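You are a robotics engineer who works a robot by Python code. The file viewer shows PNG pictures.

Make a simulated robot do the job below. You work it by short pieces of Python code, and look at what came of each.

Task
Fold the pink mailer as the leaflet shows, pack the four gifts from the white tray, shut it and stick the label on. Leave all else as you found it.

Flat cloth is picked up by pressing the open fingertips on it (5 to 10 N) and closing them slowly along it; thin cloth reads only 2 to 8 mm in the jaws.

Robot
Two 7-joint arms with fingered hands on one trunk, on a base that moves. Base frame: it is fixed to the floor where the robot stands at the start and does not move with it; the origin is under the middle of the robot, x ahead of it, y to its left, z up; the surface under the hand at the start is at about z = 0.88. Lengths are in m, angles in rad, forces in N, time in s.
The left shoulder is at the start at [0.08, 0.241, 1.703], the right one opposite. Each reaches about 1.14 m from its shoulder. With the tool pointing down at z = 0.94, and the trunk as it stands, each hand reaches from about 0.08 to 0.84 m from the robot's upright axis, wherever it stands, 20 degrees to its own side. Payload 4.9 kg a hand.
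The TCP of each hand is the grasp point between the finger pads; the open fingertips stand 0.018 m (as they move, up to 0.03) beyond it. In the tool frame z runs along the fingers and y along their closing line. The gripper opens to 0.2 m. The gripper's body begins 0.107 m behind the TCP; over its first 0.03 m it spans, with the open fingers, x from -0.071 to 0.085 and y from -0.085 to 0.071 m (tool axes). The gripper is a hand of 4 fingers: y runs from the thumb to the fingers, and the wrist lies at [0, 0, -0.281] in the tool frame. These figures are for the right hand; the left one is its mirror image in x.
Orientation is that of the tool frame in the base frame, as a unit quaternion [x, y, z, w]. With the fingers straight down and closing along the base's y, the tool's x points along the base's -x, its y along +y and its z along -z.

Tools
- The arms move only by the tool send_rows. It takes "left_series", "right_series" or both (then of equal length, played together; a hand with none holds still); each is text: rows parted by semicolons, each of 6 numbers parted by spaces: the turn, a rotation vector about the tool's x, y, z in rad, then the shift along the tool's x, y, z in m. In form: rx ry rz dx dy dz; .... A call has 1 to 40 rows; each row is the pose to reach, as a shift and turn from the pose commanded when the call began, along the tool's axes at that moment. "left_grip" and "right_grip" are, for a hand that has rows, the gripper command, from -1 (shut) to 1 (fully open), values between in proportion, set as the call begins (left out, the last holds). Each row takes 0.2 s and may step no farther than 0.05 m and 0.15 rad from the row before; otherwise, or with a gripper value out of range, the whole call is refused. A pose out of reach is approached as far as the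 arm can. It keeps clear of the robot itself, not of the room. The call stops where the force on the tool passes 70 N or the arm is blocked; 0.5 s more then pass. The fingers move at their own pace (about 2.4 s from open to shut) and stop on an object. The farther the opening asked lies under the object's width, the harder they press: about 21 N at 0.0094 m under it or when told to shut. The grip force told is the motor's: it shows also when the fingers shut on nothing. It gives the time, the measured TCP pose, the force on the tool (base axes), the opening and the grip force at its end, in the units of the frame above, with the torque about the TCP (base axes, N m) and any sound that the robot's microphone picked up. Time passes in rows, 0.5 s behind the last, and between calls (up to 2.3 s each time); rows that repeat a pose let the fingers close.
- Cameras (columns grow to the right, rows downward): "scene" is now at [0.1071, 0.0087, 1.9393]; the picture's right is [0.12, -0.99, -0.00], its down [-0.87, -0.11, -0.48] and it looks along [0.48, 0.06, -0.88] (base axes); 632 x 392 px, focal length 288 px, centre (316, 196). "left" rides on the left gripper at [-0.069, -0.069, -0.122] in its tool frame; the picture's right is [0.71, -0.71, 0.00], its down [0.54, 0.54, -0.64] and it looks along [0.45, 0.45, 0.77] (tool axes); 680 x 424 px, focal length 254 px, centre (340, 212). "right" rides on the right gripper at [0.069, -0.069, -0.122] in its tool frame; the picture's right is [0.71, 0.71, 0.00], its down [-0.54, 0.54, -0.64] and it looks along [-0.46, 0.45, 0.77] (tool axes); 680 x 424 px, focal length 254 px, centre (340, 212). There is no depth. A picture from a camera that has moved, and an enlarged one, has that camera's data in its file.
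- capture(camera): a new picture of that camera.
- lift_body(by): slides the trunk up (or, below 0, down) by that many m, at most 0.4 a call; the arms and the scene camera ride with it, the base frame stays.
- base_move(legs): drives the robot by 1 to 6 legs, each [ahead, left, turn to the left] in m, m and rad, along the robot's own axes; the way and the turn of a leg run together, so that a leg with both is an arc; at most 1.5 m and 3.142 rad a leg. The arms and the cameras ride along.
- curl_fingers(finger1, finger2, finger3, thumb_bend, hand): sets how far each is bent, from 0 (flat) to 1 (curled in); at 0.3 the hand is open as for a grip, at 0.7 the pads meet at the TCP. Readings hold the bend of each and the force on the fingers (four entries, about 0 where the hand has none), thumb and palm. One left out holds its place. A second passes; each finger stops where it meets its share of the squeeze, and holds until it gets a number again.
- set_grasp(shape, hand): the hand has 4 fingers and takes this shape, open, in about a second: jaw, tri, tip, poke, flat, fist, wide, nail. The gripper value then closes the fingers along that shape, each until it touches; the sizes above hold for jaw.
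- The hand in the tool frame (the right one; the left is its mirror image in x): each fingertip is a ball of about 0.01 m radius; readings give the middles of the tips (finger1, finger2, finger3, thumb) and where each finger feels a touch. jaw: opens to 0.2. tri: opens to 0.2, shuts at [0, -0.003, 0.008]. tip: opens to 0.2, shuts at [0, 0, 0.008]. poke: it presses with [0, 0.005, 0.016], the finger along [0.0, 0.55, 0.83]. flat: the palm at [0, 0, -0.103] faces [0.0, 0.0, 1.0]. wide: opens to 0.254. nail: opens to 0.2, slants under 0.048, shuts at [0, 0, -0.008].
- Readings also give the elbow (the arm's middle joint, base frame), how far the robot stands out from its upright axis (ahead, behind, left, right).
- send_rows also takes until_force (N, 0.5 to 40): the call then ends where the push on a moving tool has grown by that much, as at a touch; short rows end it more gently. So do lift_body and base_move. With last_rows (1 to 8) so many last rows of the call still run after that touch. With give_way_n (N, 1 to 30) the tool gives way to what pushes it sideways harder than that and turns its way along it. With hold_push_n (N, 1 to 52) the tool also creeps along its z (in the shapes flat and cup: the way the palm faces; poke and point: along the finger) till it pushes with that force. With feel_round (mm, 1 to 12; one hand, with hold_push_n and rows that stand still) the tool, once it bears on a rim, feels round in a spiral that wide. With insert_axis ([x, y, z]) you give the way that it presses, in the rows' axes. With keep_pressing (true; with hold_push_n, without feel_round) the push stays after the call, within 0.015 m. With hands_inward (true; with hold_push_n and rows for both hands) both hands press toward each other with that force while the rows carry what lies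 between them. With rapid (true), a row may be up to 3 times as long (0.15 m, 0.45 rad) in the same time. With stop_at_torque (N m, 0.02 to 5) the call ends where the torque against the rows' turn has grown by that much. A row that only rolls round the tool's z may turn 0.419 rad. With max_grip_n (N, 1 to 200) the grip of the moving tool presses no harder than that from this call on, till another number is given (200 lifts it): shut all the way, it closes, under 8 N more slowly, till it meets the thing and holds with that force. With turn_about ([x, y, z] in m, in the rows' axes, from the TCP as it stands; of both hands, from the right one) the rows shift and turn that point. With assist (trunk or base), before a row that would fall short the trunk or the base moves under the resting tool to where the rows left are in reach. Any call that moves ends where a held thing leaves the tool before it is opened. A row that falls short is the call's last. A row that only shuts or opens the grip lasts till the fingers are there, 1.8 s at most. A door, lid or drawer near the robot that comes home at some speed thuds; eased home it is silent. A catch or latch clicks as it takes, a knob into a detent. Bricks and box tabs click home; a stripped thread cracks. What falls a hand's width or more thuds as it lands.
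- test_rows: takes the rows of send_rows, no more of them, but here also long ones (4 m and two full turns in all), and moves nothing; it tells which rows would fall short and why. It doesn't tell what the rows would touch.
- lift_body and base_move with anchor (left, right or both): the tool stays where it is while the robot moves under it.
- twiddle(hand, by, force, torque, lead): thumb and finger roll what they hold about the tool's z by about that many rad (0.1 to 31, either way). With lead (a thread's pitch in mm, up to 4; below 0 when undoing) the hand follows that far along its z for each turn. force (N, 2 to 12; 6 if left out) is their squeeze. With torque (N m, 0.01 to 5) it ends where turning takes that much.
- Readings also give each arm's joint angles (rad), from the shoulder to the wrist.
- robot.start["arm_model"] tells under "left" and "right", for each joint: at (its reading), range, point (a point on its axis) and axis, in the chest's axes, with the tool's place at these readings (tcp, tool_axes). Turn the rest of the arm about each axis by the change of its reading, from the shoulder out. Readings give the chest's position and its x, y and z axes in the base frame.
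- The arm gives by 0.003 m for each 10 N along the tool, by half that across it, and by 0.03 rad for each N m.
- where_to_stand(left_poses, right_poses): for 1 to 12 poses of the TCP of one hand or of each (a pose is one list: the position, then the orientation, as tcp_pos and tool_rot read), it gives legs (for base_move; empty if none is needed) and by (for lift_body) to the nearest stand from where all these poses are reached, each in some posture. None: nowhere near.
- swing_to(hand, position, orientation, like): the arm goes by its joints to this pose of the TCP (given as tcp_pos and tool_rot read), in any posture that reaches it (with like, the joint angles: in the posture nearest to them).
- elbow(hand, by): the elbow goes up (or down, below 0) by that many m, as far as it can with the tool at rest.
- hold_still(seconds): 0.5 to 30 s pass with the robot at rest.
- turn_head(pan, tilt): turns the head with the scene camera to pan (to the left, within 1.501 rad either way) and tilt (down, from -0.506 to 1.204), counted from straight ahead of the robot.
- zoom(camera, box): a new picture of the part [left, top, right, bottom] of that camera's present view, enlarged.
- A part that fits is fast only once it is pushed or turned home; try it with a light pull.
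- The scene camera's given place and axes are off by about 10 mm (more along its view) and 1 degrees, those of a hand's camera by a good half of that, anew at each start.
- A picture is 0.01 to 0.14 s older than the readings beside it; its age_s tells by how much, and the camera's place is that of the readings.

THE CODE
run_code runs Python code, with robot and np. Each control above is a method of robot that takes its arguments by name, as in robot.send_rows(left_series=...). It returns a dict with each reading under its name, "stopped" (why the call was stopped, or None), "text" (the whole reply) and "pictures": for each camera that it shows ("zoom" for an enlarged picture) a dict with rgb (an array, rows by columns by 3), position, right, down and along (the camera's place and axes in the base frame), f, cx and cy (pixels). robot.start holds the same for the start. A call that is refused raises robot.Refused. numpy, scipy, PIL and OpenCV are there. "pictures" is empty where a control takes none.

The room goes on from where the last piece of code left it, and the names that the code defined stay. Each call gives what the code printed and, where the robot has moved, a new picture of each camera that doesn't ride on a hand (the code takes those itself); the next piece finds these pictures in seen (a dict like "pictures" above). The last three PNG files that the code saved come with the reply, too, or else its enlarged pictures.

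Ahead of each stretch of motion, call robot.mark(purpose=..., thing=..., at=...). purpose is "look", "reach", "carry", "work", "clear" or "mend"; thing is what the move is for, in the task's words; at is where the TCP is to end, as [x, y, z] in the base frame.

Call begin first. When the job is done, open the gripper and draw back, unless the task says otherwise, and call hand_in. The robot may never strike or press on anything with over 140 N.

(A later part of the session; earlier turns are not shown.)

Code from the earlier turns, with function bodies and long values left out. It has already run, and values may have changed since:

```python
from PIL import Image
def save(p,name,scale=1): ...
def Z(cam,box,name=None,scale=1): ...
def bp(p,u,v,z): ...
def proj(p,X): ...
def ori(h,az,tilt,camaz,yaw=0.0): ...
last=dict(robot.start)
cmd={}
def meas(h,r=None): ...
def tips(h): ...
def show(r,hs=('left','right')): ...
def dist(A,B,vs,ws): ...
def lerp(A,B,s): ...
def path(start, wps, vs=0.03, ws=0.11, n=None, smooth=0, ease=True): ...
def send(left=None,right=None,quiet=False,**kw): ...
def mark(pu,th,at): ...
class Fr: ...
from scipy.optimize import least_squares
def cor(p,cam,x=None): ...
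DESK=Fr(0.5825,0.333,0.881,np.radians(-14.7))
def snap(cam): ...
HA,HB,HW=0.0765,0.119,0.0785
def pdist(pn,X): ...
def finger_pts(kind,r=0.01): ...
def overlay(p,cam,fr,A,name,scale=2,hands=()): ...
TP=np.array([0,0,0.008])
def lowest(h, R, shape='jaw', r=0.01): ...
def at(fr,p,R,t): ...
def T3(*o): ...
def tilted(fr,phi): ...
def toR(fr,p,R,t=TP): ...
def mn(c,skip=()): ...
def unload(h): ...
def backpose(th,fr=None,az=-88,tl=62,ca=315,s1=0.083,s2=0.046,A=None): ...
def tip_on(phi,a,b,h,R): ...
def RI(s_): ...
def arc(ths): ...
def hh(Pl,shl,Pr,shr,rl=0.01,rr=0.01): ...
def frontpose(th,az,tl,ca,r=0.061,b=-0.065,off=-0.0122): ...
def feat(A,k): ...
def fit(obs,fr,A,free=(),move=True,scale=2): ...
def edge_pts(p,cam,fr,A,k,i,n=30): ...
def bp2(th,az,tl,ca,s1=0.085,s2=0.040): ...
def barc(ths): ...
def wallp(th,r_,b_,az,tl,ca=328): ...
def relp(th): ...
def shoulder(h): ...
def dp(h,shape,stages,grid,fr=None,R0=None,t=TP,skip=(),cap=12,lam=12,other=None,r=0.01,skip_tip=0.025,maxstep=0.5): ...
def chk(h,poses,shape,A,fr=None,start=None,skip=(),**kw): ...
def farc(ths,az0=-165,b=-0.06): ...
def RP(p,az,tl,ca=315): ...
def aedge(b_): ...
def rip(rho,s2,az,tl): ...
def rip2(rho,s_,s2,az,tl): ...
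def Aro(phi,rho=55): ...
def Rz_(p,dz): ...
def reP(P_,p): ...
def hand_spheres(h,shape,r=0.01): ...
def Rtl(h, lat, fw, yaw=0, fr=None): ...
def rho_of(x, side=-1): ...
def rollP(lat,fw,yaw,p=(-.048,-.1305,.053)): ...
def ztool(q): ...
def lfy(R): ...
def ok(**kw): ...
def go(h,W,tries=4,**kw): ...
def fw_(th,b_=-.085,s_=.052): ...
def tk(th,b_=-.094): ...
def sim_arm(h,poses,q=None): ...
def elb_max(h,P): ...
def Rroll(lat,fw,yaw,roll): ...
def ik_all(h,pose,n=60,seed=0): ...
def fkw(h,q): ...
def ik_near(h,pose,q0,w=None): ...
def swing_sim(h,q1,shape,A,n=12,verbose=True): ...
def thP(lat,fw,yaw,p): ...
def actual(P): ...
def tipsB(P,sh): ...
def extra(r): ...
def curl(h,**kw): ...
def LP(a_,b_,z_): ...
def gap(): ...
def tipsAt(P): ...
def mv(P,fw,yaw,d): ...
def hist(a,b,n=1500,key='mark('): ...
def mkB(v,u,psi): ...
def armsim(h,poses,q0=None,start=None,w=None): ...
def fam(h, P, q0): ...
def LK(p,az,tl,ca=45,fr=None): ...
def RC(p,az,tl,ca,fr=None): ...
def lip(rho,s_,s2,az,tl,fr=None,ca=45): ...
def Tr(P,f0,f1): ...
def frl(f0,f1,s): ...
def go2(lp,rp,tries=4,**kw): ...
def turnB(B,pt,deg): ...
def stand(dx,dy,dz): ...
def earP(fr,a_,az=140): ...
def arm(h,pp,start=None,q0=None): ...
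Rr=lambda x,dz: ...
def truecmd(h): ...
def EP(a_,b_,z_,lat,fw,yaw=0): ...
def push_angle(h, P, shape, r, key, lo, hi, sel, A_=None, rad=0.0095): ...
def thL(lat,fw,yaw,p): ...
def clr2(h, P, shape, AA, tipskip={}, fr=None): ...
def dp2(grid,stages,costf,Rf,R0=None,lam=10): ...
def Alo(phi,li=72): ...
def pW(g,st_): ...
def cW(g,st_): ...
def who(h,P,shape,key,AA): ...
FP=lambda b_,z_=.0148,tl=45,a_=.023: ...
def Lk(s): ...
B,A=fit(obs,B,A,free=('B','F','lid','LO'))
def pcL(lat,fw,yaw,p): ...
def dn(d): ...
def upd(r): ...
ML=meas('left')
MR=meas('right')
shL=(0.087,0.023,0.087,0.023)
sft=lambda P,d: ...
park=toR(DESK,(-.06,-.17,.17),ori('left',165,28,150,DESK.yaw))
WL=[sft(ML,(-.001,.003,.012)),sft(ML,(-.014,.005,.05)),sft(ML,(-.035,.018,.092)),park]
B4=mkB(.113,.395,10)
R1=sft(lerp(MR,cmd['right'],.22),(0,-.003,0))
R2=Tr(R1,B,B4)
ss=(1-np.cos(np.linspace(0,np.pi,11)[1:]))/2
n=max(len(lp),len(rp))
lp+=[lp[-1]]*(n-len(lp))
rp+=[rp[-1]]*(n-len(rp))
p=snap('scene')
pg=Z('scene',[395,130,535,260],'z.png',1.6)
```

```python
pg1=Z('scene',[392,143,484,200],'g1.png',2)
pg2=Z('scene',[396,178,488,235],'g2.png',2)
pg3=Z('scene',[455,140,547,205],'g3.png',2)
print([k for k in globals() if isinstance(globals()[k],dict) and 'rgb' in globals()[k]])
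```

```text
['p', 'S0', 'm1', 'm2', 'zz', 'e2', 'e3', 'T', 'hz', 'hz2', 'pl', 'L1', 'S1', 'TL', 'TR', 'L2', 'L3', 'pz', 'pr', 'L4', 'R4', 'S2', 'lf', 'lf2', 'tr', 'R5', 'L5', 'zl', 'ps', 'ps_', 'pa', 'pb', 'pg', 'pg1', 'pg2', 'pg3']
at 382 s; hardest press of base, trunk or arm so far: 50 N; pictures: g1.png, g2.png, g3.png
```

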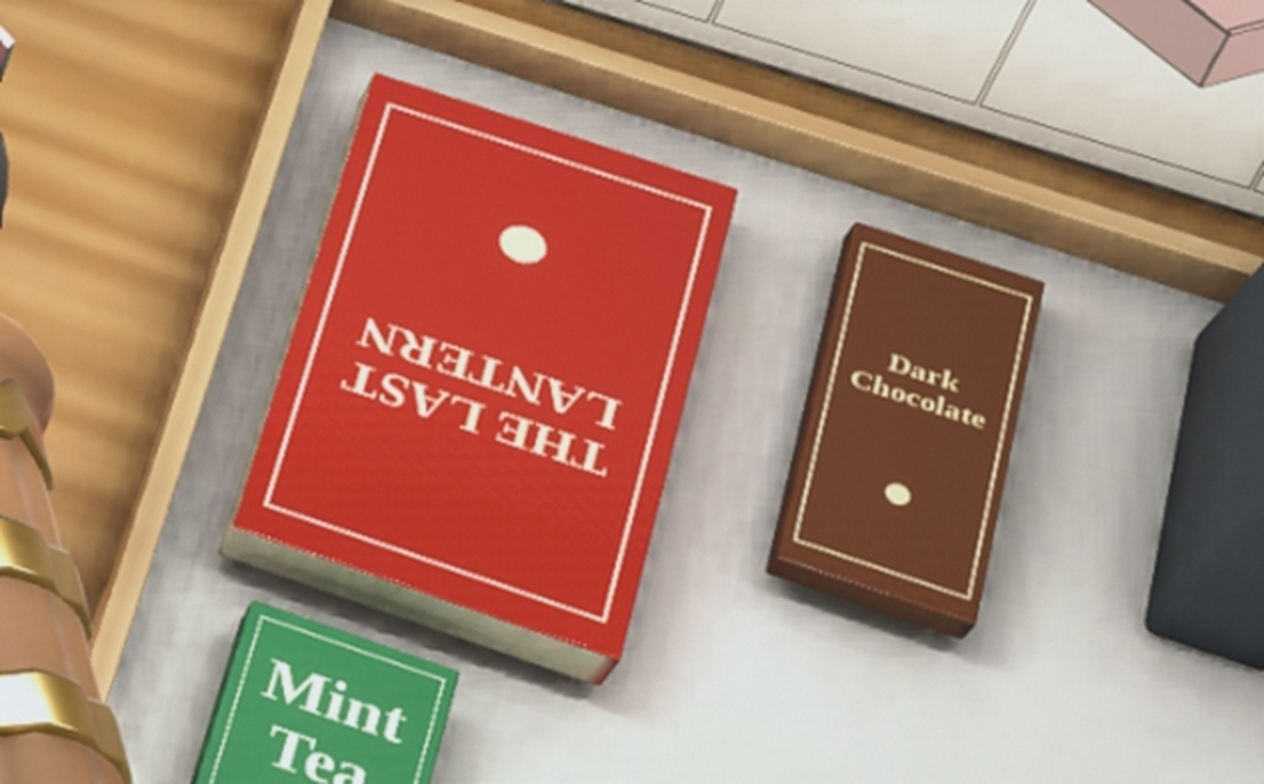

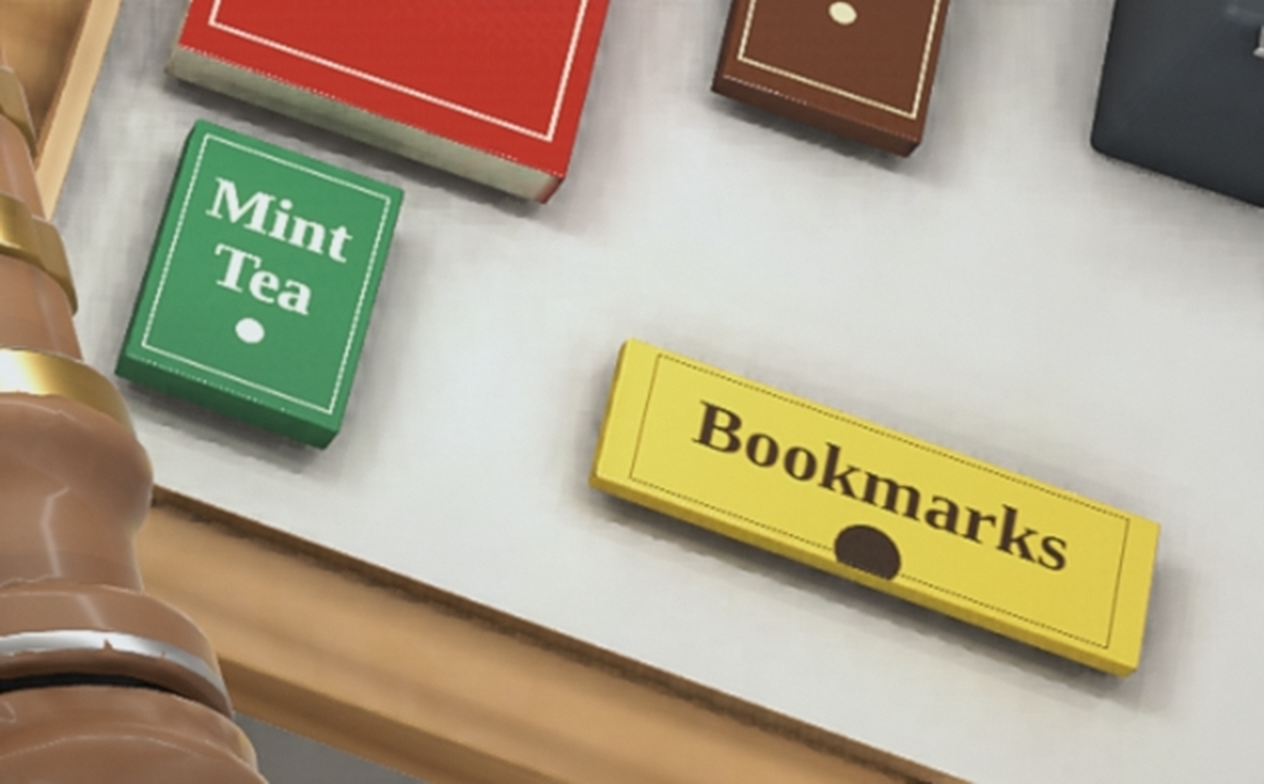

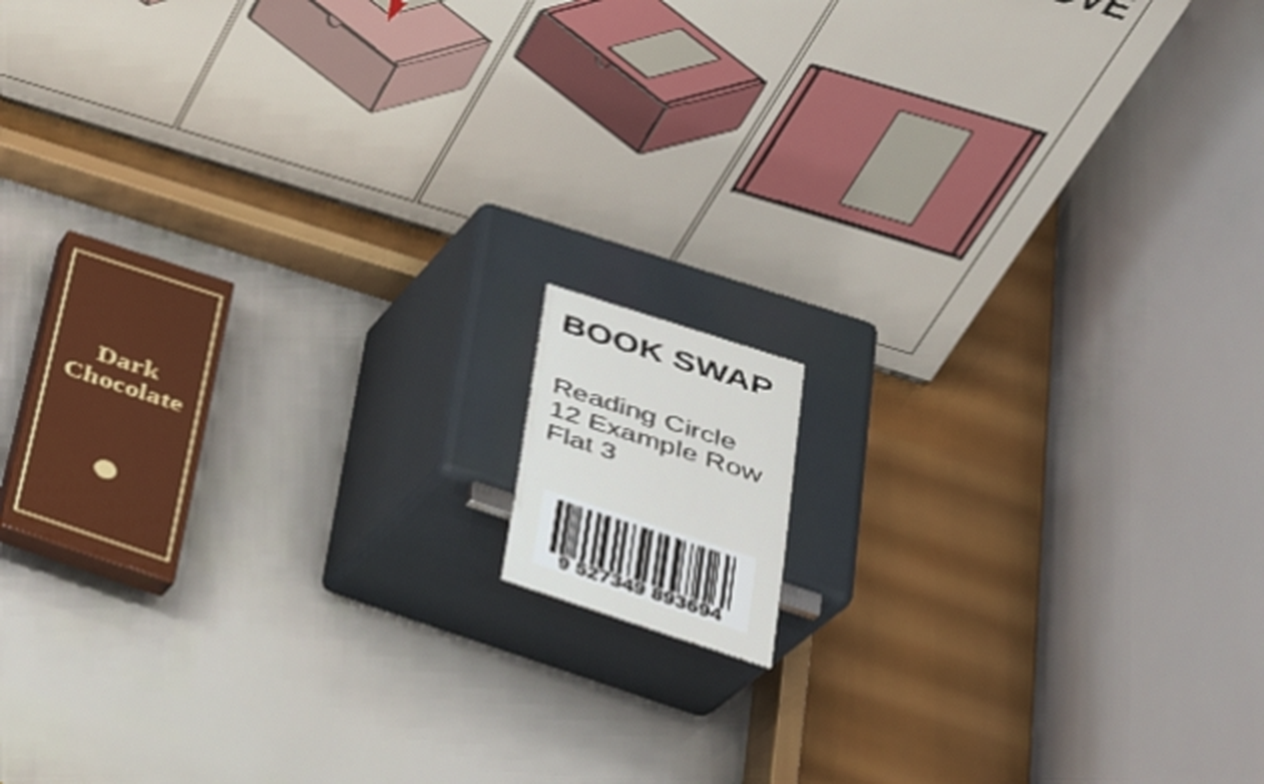

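```python
def fitbox(obs,x0,zf=0.003,name=''):
    # x: v,u,yaw(deg),Lv,Lu,H ; corner keys: f/b + l/r + t/b
    def cn(x,k):
        f=Fr(*DESK.w(x[0],-x[1],zf),DESK.yaw+np.radians(x[2]))
        return f.w(np.array([x[3]/2*(1 if k[0]=='b' else -1),x[4]/2*(1 if k[1]=='l' else -1),x[5] if k[2]=='t' else 0]))
    def res(x):
        r=[]
        for p,cam,dd in obs:
            q=cor(p,cam)
            for k,uv in dd.items():r+=list(proj(q,cn(x,k))-np.array(uv)/2)
        return r
    s=least_squares(res,x0,x_scale=[.001,.001,1,.001,.001,.001]);print(name,s.x.round(4),'rms %.2f'%np.sqrt(np.mean(s.fun**2)));return s.x
G={}
G['book']=fitbox([(pg1,'scene',dict(blt=(375,73),brt=(738,190),flt=(234,526),frt=(619,659),flb=(220,555),frb=(602,685)))],[.25,.7,0,.16,.11,.027],name='book')
G['choc']=fitbox([(pg1,'scene',dict(blt=(857,223),brt=(1044,283),flt=(777,556),frt=(975,622),flb=(766,572),frb=(963,639)))],[.28,.82,0,.11,.055,.015],name='choc')
G['tea']=fitbox([(pg2,'scene',dict(blt=(198,120),brt=(404,190),flt=(125,353),frt=(337,430),flb=(115,374),frb=(325,448)))],[.1,.68,0,.08,.06,.02],name='tea')
G['marks']=fitbox([(pg2,'scene',dict(blt=(630,338),brt=(1161,523),flt=(597,477),frt=(1138,666),flb=(588,487),frb=(1128,676)))],[.1,.85,0,.04,.15,.012],name='marks')
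G['disp']=fitbox([(pg3,'scene',dict(blt=(484,201),brt=(879,324),flt=(441,470),frt=(852,606),flb=(321,587),frb=(709,718),blb=(367,330)))],[.3,.98,0,.09,.12,.1],name='disp')
q=cor(pg3,'scene')
for uv in [(547,284),(805,364),(771,668),(501,579)]:print('label',DESK.l(bp(q,uv[0]/2,uv[1]/2,0.881+0.003+G['disp'][5]+0.001)).round(4))
q=cor(pg1,'scene')
for uv in [(330,17),(105,697),(1225,302)]:print('tray floor',DESK.l(bp(q,uv[0]/2,uv[1]/2,0.884)).round(4))
q=cor(pg2,'scene')
for uv in [(155,485),(975,783)]:print('tray front rim inner top',DESK.l(bp(q,uv[0]/2,uv[1]/2,0.881+.025)).round(4))
```

```text
book [ 0.2514  0.6967 -0.5396  0.1728  0.1086  0.0145] rms 0.40
choc [ 0.2814  0.8146 -0.6305  0.1249  0.0549  0.0084] rms 0.38
tea [ 0.1062  0.6808 -0.6099  0.0797  0.058   0.0113] rms 0.38
marks [ 0.1042  0.8485 -0.2881  0.0449  0.1414  0.0061] rms 0.34
disp [ 0.2948  0.9488 -0.5856  0.1086  0.1193  0.072 ] rms 0.38
label [ 0.3236 -0.9112  0.076 ]
label [ 0.3234 -0.9881  0.076 ]
label [ 0.2075 -0.9865  0.076 ]
label [ 0.2081 -0.9096  0.076 ]
tray floor [ 0.3675 -0.6275  0.003 ]
tray floor [ 0.1077 -0.6231  0.003 ]
tray floor [ 0.3648 -0.896   0.003 ]
tray front rim inner top [ 0.0254 -0.6663  0.025 ]
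tray front rim inner top [ 0.0234 -0.8781  0.025 ]
at 382 s; hardest press of base, trunk or arm so far: 50 N; pictures: none, as the robot has not moved
```

```python
mark('clear','pink mailer left wall',lp[-1][0])
def gop(h,pp,tries=4,**kw):
    for i in range(tries):
        r=send(**{h:pp},quiet=True,**kw)
        if r['stopped'] and 'left the tool' in r['stopped'] and i<tries-1:
            d=[dist(cmd[h],p_,.01,.06) for p_ in pp];j=int(np.argmin(d));print('resume from',j)
            if j>=len(pp)-1:break
            pp=pp[j+1:]
        else:break
    show(r);return r
r=gop('left',lp)
pr=snap('right');save(pr,'r.png',1.8);pl=snap('left');save(pl,'l.png',1.8);ps=Z('scene',[275,100,405,215],'z.png',2)
```

```text
resume from 1
t 387.5 stopped: None
  | left joints allow a turn about the tool's z of: [1.396, -4.538]
  | hardest press of base, trunk or arm so far: 50 N
  | stops so far: 3
  left tcp [0.4778, 0.1846, 1.0569] F [-0.5, 0.1, -0.1] M [0.03, 0.02, 0.01] w 0.0751 ff [0.0, 0.0, 0.0, 0.0, 0.1, 0.0] q [-0.37, -0.005, 0.492, 2.044, 0.291, -1.634, -1.611] elb [-0.0207, 0.2047, 1.1538] dcmd [-0.3 -1.1 -1.2]
  right tcp [0.5453, 0.0239, 0.9046] F [-2.6, -4.3, 23.0] M [0.14, 0.12, -0.09] w 0.0 ff [0.0, 0.1, 0.0, 0.1, 61.7, 0.1] q [-0.243, 0.351, 0.091, 1.091, 0.761, -1.299, -0.705] elb [0.1278, -0.2429, 1.1962] dcmd [ 2.3 -2.7 12.9]
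at 388 s; hardest press of base, trunk or arm so far: 50 N; pictures: scene, r.png, l.png, z.png
```

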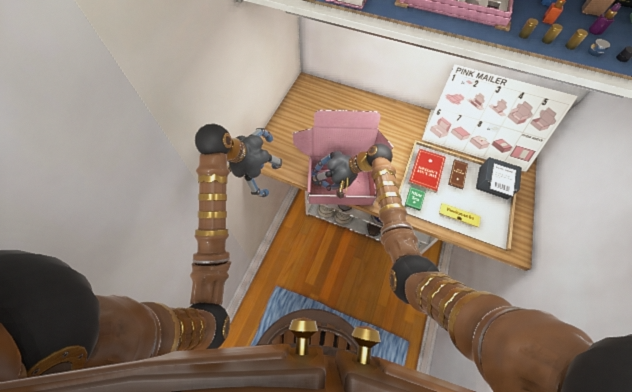

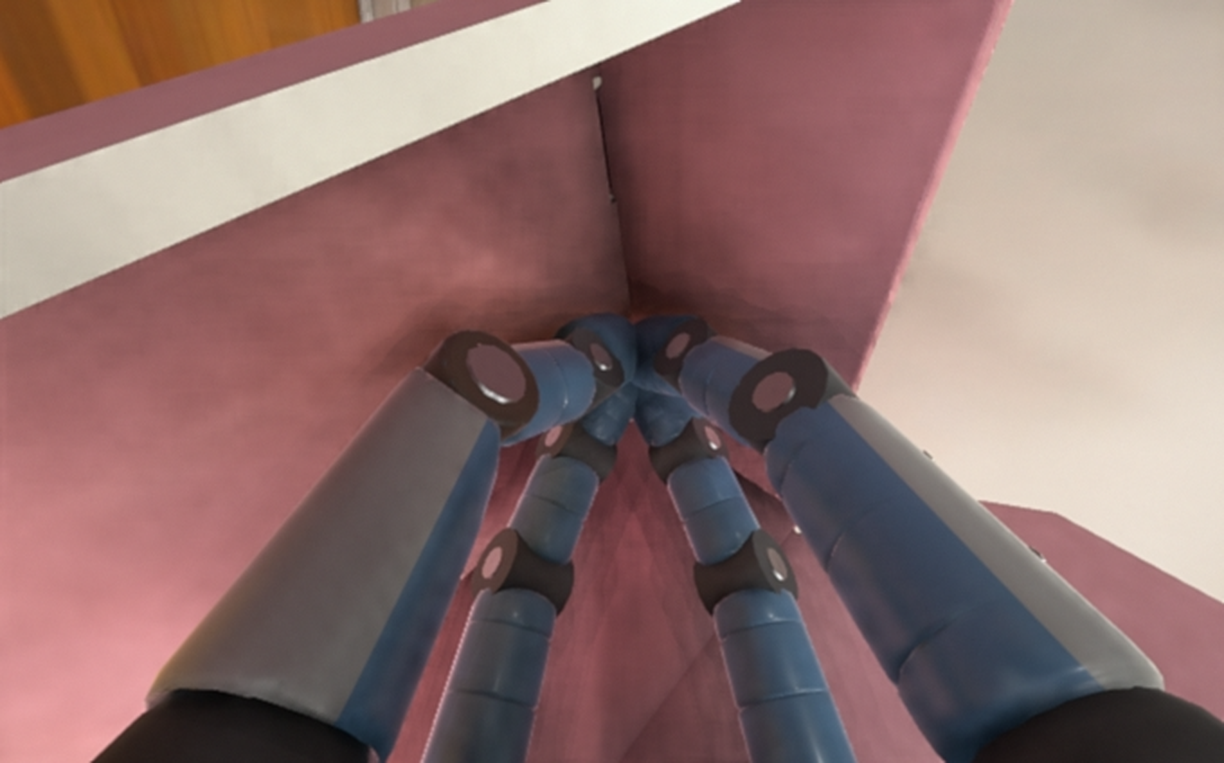

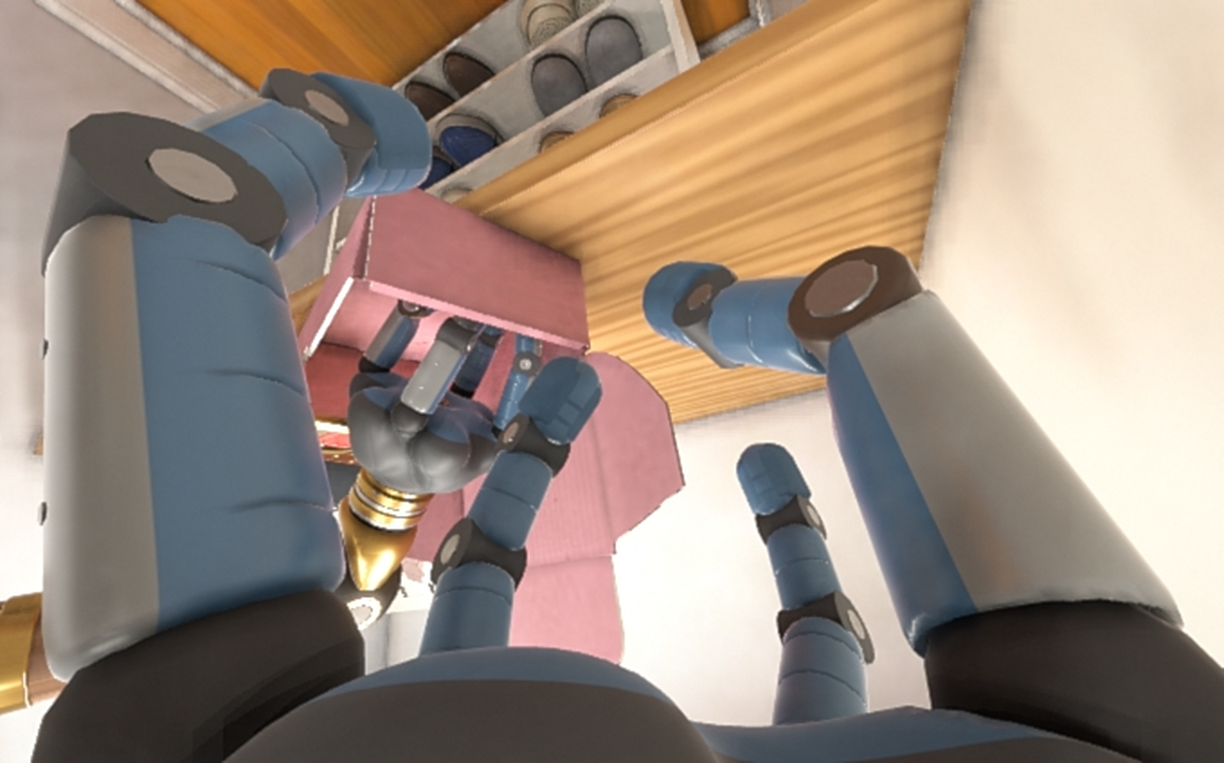

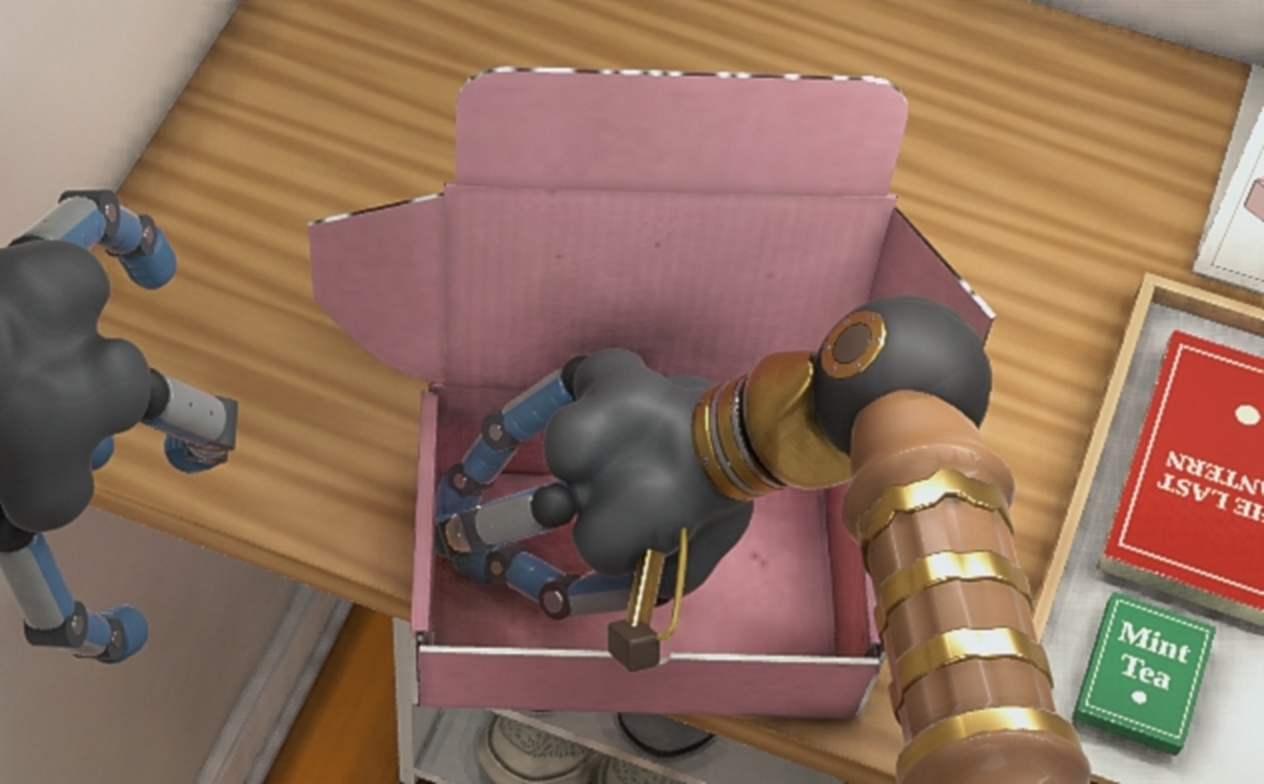

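```python
p=Z('right',[280,20,400,190],'z1.png',2)
im=p['rgb'].astype(float);im=np.clip((im/255)**0.6*255,0,255).astype(np.uint8);Image.fromarray(im).resize((im.shape[1]*2,im.shape[0]*2)).save('z1.png')
Z('left',[160,90,340,210],'z2.png',2)
Z('scene',[300,150,385,207],'z3.png',2)
```

```text
at 388 s; hardest press of base, trunk or arm so far: 50 N; pictures: z1.png, z2.png, z3.png
```

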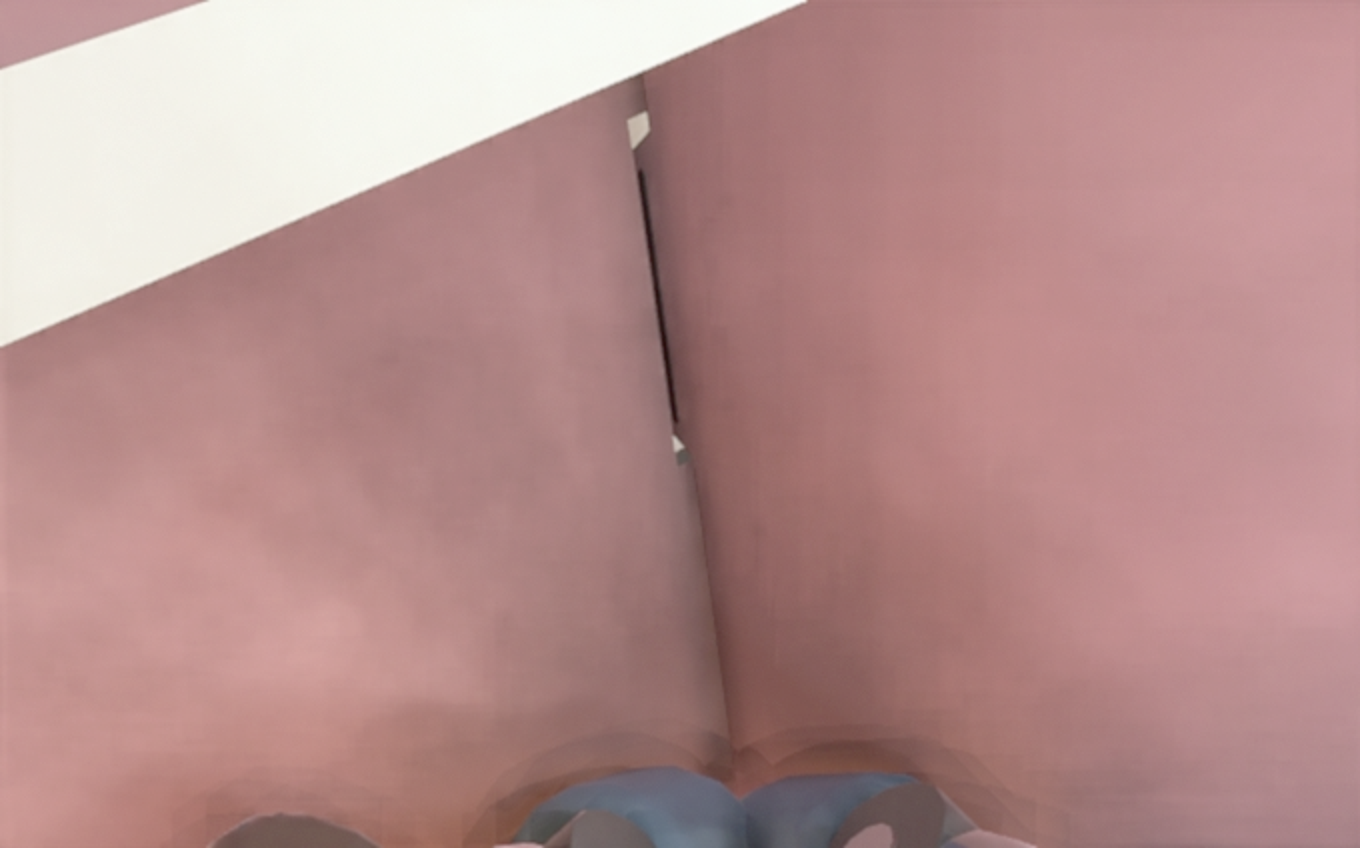

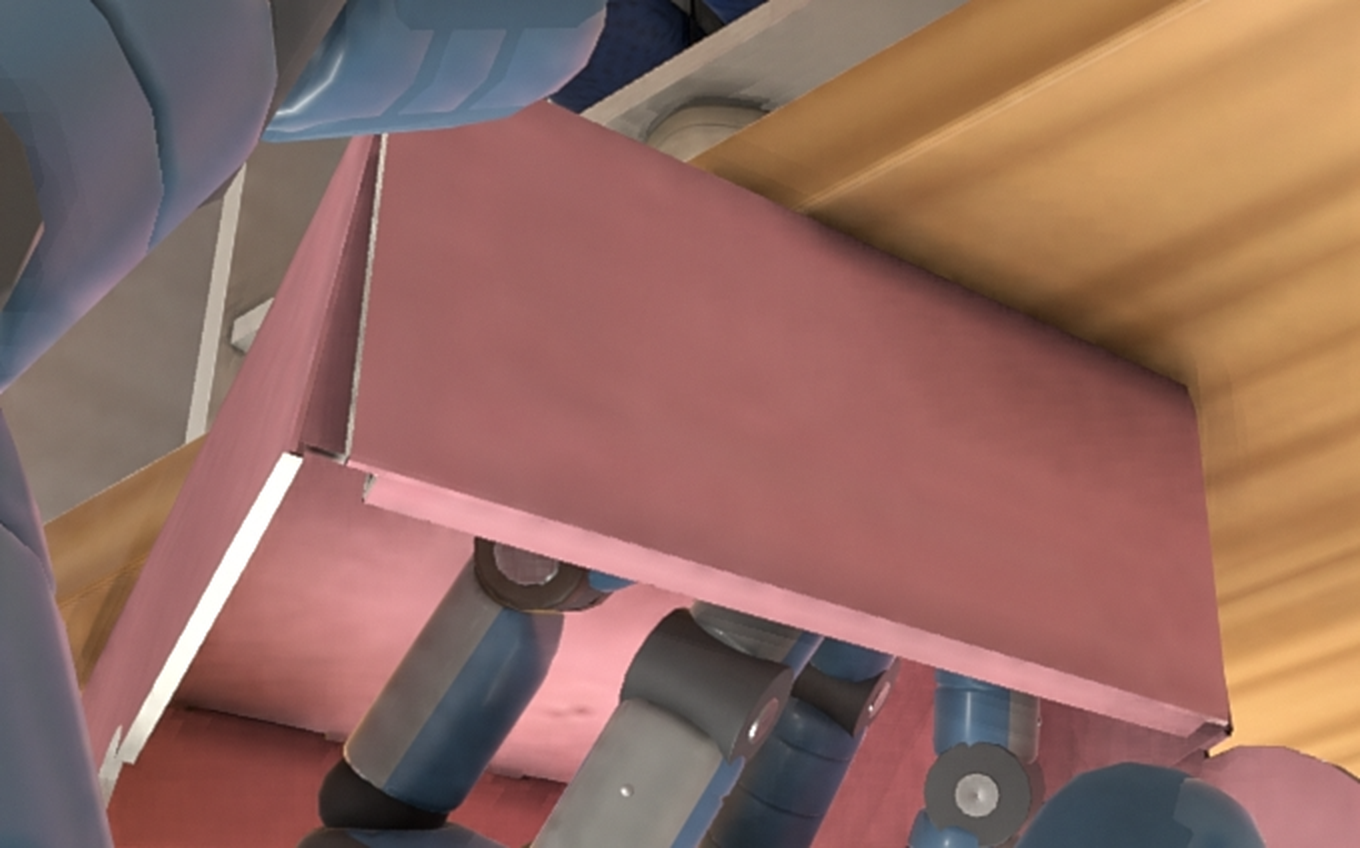

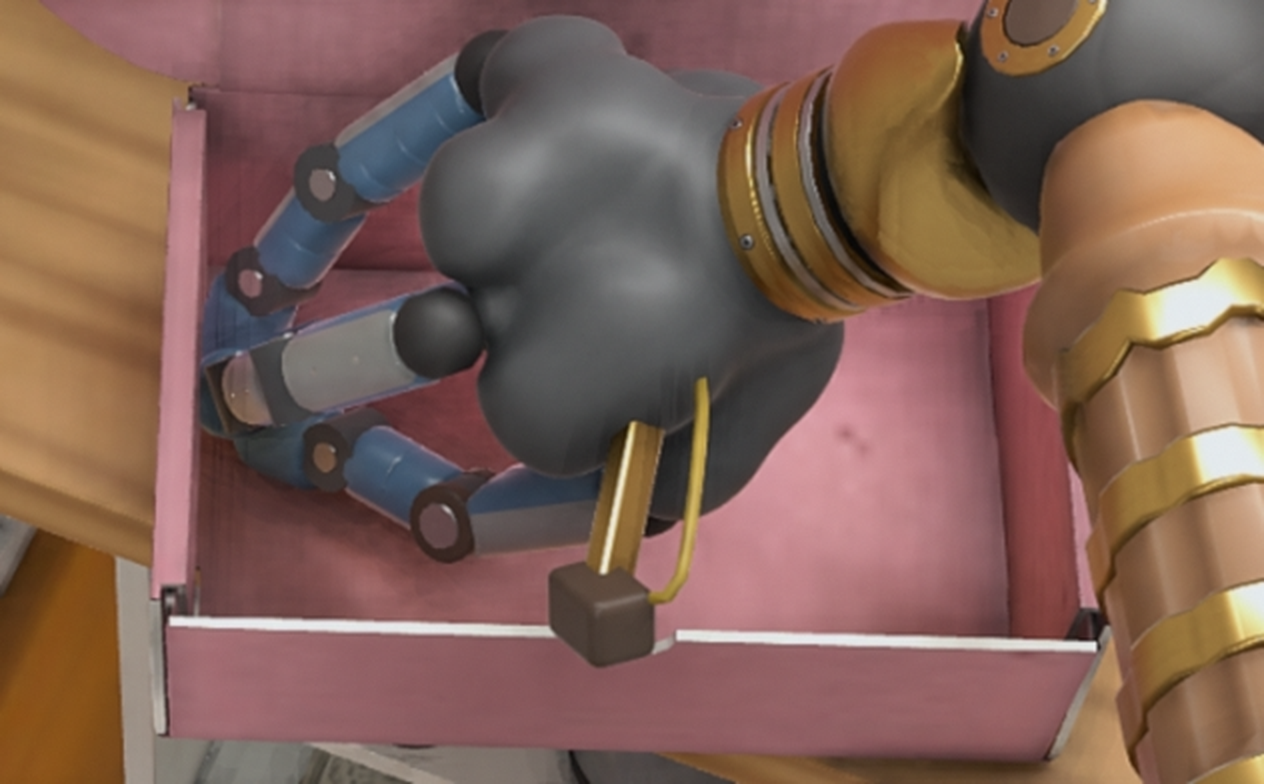

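```python
cmd['right']=truecmd('right')
mark('work','pink mailer',rp[-1][0])
r=gop('right',rp[5:])
ps=Z('scene',[275,100,405,215],'z.png',2);overlay(ps,'scene',B4,A,'o.png');print(A)
```

```text
t 390.2 stopped: None
  | right joints allow a turn about the tool's z of: [3.84, -2.443]
  | hardest press of base, trunk or arm so far: 50 N
  | stops so far: 3
  left tcp [0.4785, 0.1865, 1.0564] F [-0.5, -1.2, 0.3] M [0.0, 0.03, 0.01] w 0.0751 ff [0.0, 0.0, 0.0, 0.0, 0.0, 0.0] q [-0.37, -0.009, 0.492, 2.049, 0.293, -1.634, -1.611] elb [-0.0231, 0.2057, 1.157] dcmd [ 0.4  0.8 -1.7]
  right tcp [0.6237, 0.0108, 0.9038] F [-2.5, 0.0, 7.0] M [0.05, 0.04, 0.0] w 0.0 ff [0.1, 0.0, 0.0, 0.0, 0.0, 0.0] q [-0.227, 0.468, 0.119, 0.922, 0.73, -1.157, -0.63] elb [0.1719, -0.234, 1.2219] dcmd [ 0.2 -0.5  2. ]
{'B': np.float64(86.78763229973826), 'lid': np.float64(-1.6088426340218505), 'DR': np.float64(45.37898747088055), 'BR': 91, 'F': np.float64(87.00397112671838), 'FR': 91, 'FL': 90, 'BL': 90, 'RI': 180, 'RO': 90, 'LO': np.float64(89.23116920984941), 'LI': 180, 'DL': 0}
at 390 s; hardest press of base, trunk or arm so far: 50 N; pictures: scene, z.png, o.png
```

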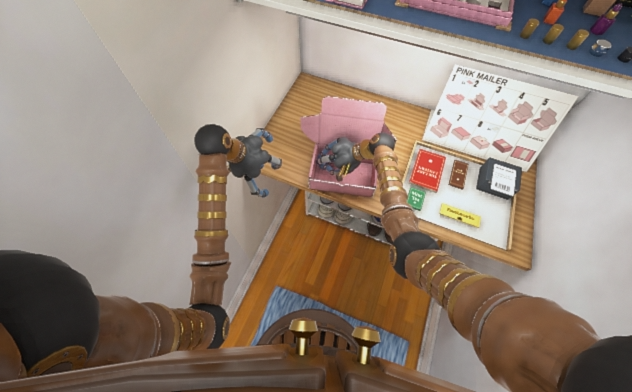

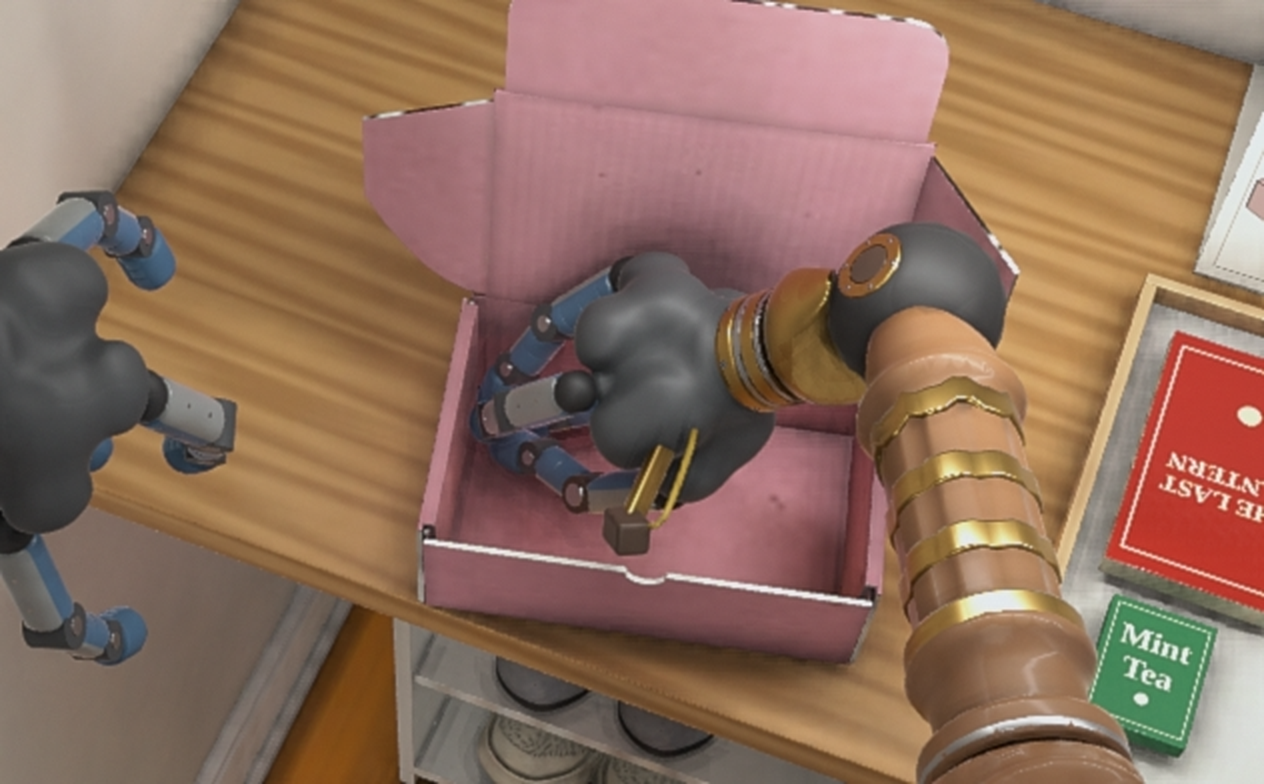

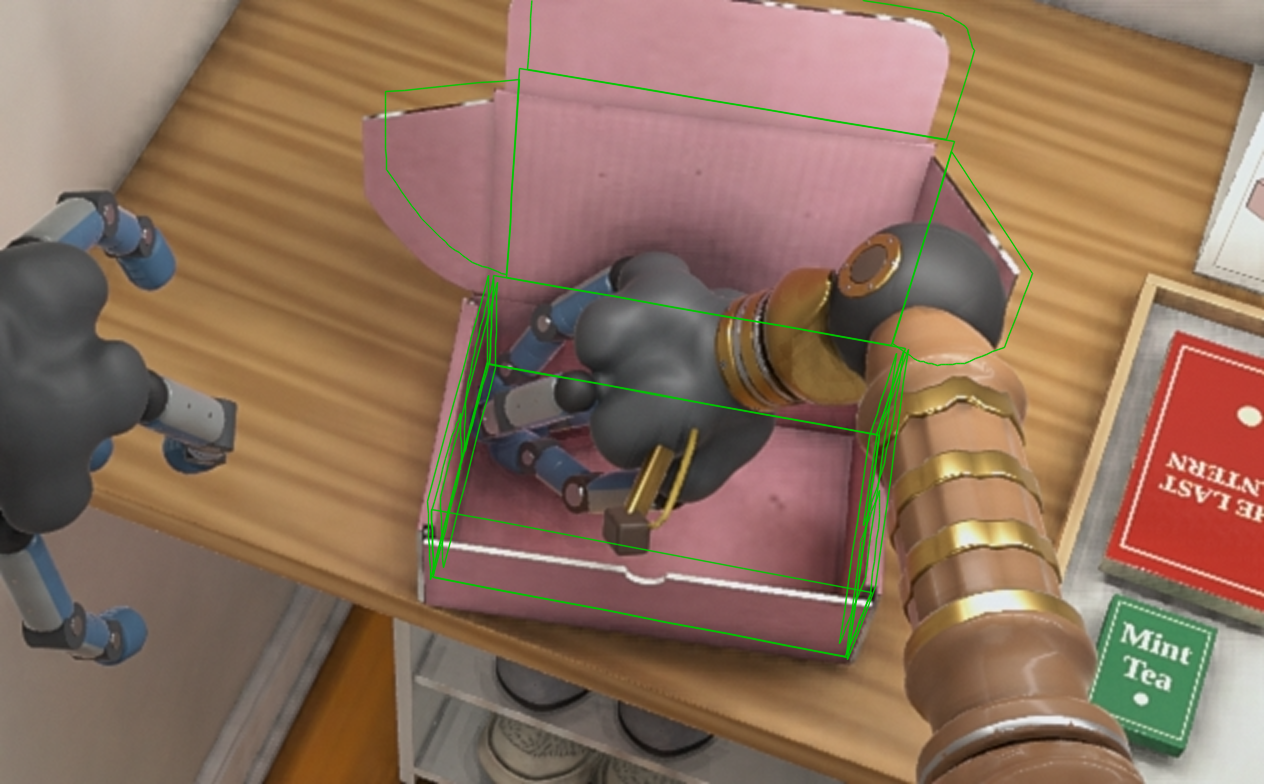

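```python
pz=Z('scene',[295,128,395,192],'z.png',2)
pz2=Z('scene',[295,92,395,154],'z2.png',2)
pl=snap('left');save(pl,'l.png',2)
c=np.array(last['chest position']);print(c)
for h in('left','right'):
    P,R=meas(h);W_=P+R@[0,0,-.281];print(h,'tcp',DESK.l(P).round(3),'wrist',DESK.l(W_).round(3),(W_-c).round(3),'z',(DESK.R.T@R[:,2]).round(2),'y',(DESK.R.T@R[:,1]).round(2),'tips',DESK.l(tips(h)).round(3).tolist())
print({k:v for k,v in last.items() if 'stand' in k or 'robot' in k or 'head' in k or 'trunk' in k})
print(TP,HA,HB,HW)
```

```text
[-0.1354 -0.0443  1.6035]
left tcp [-0.063 -0.168  0.175] wrist [-0.191 -0.133  0.423] [ 0.5    0.297 -0.299] z [ 0.45 -0.12 -0.88] y [ 0.2  -0.95  0.24] tips [[-0.136, -0.194, 0.134], [-0.055, -0.193, 0.174], [0.016, -0.145, 0.203], [-0.065, -0.147, 0.163]]
right tcp [ 0.122 -0.301  0.023] wrist [ 0.12  -0.499  0.223] [ 0.707 -0.135 -0.5  ] z [ 0.01  0.7  -0.71] y [0.71 0.5  0.5 ] tips [[0.119, -0.291, 0.021], [0.131, -0.288, 0.02], [0.128, -0.298, 0.013], [0.115, -0.3, 0.013]]
{'trunk travel left (down, up)': [-0.621, 0.219], 'robot x, y, heading': [-0.1377, -0.0445, 0.002], 'stands out': [0.813, 0.3, 0.351, 0.334], 'head pan, tilt': [0.122, 1.065], 'hardest press of base, trunk or arm so far': '50 N'}
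[0.    0.    0.008] 0.0765 0.119 0.0785
at 390 s; hardest press of base, trunk or arm so far: 50 N; pictures: z.png, z2.png, l.png
```

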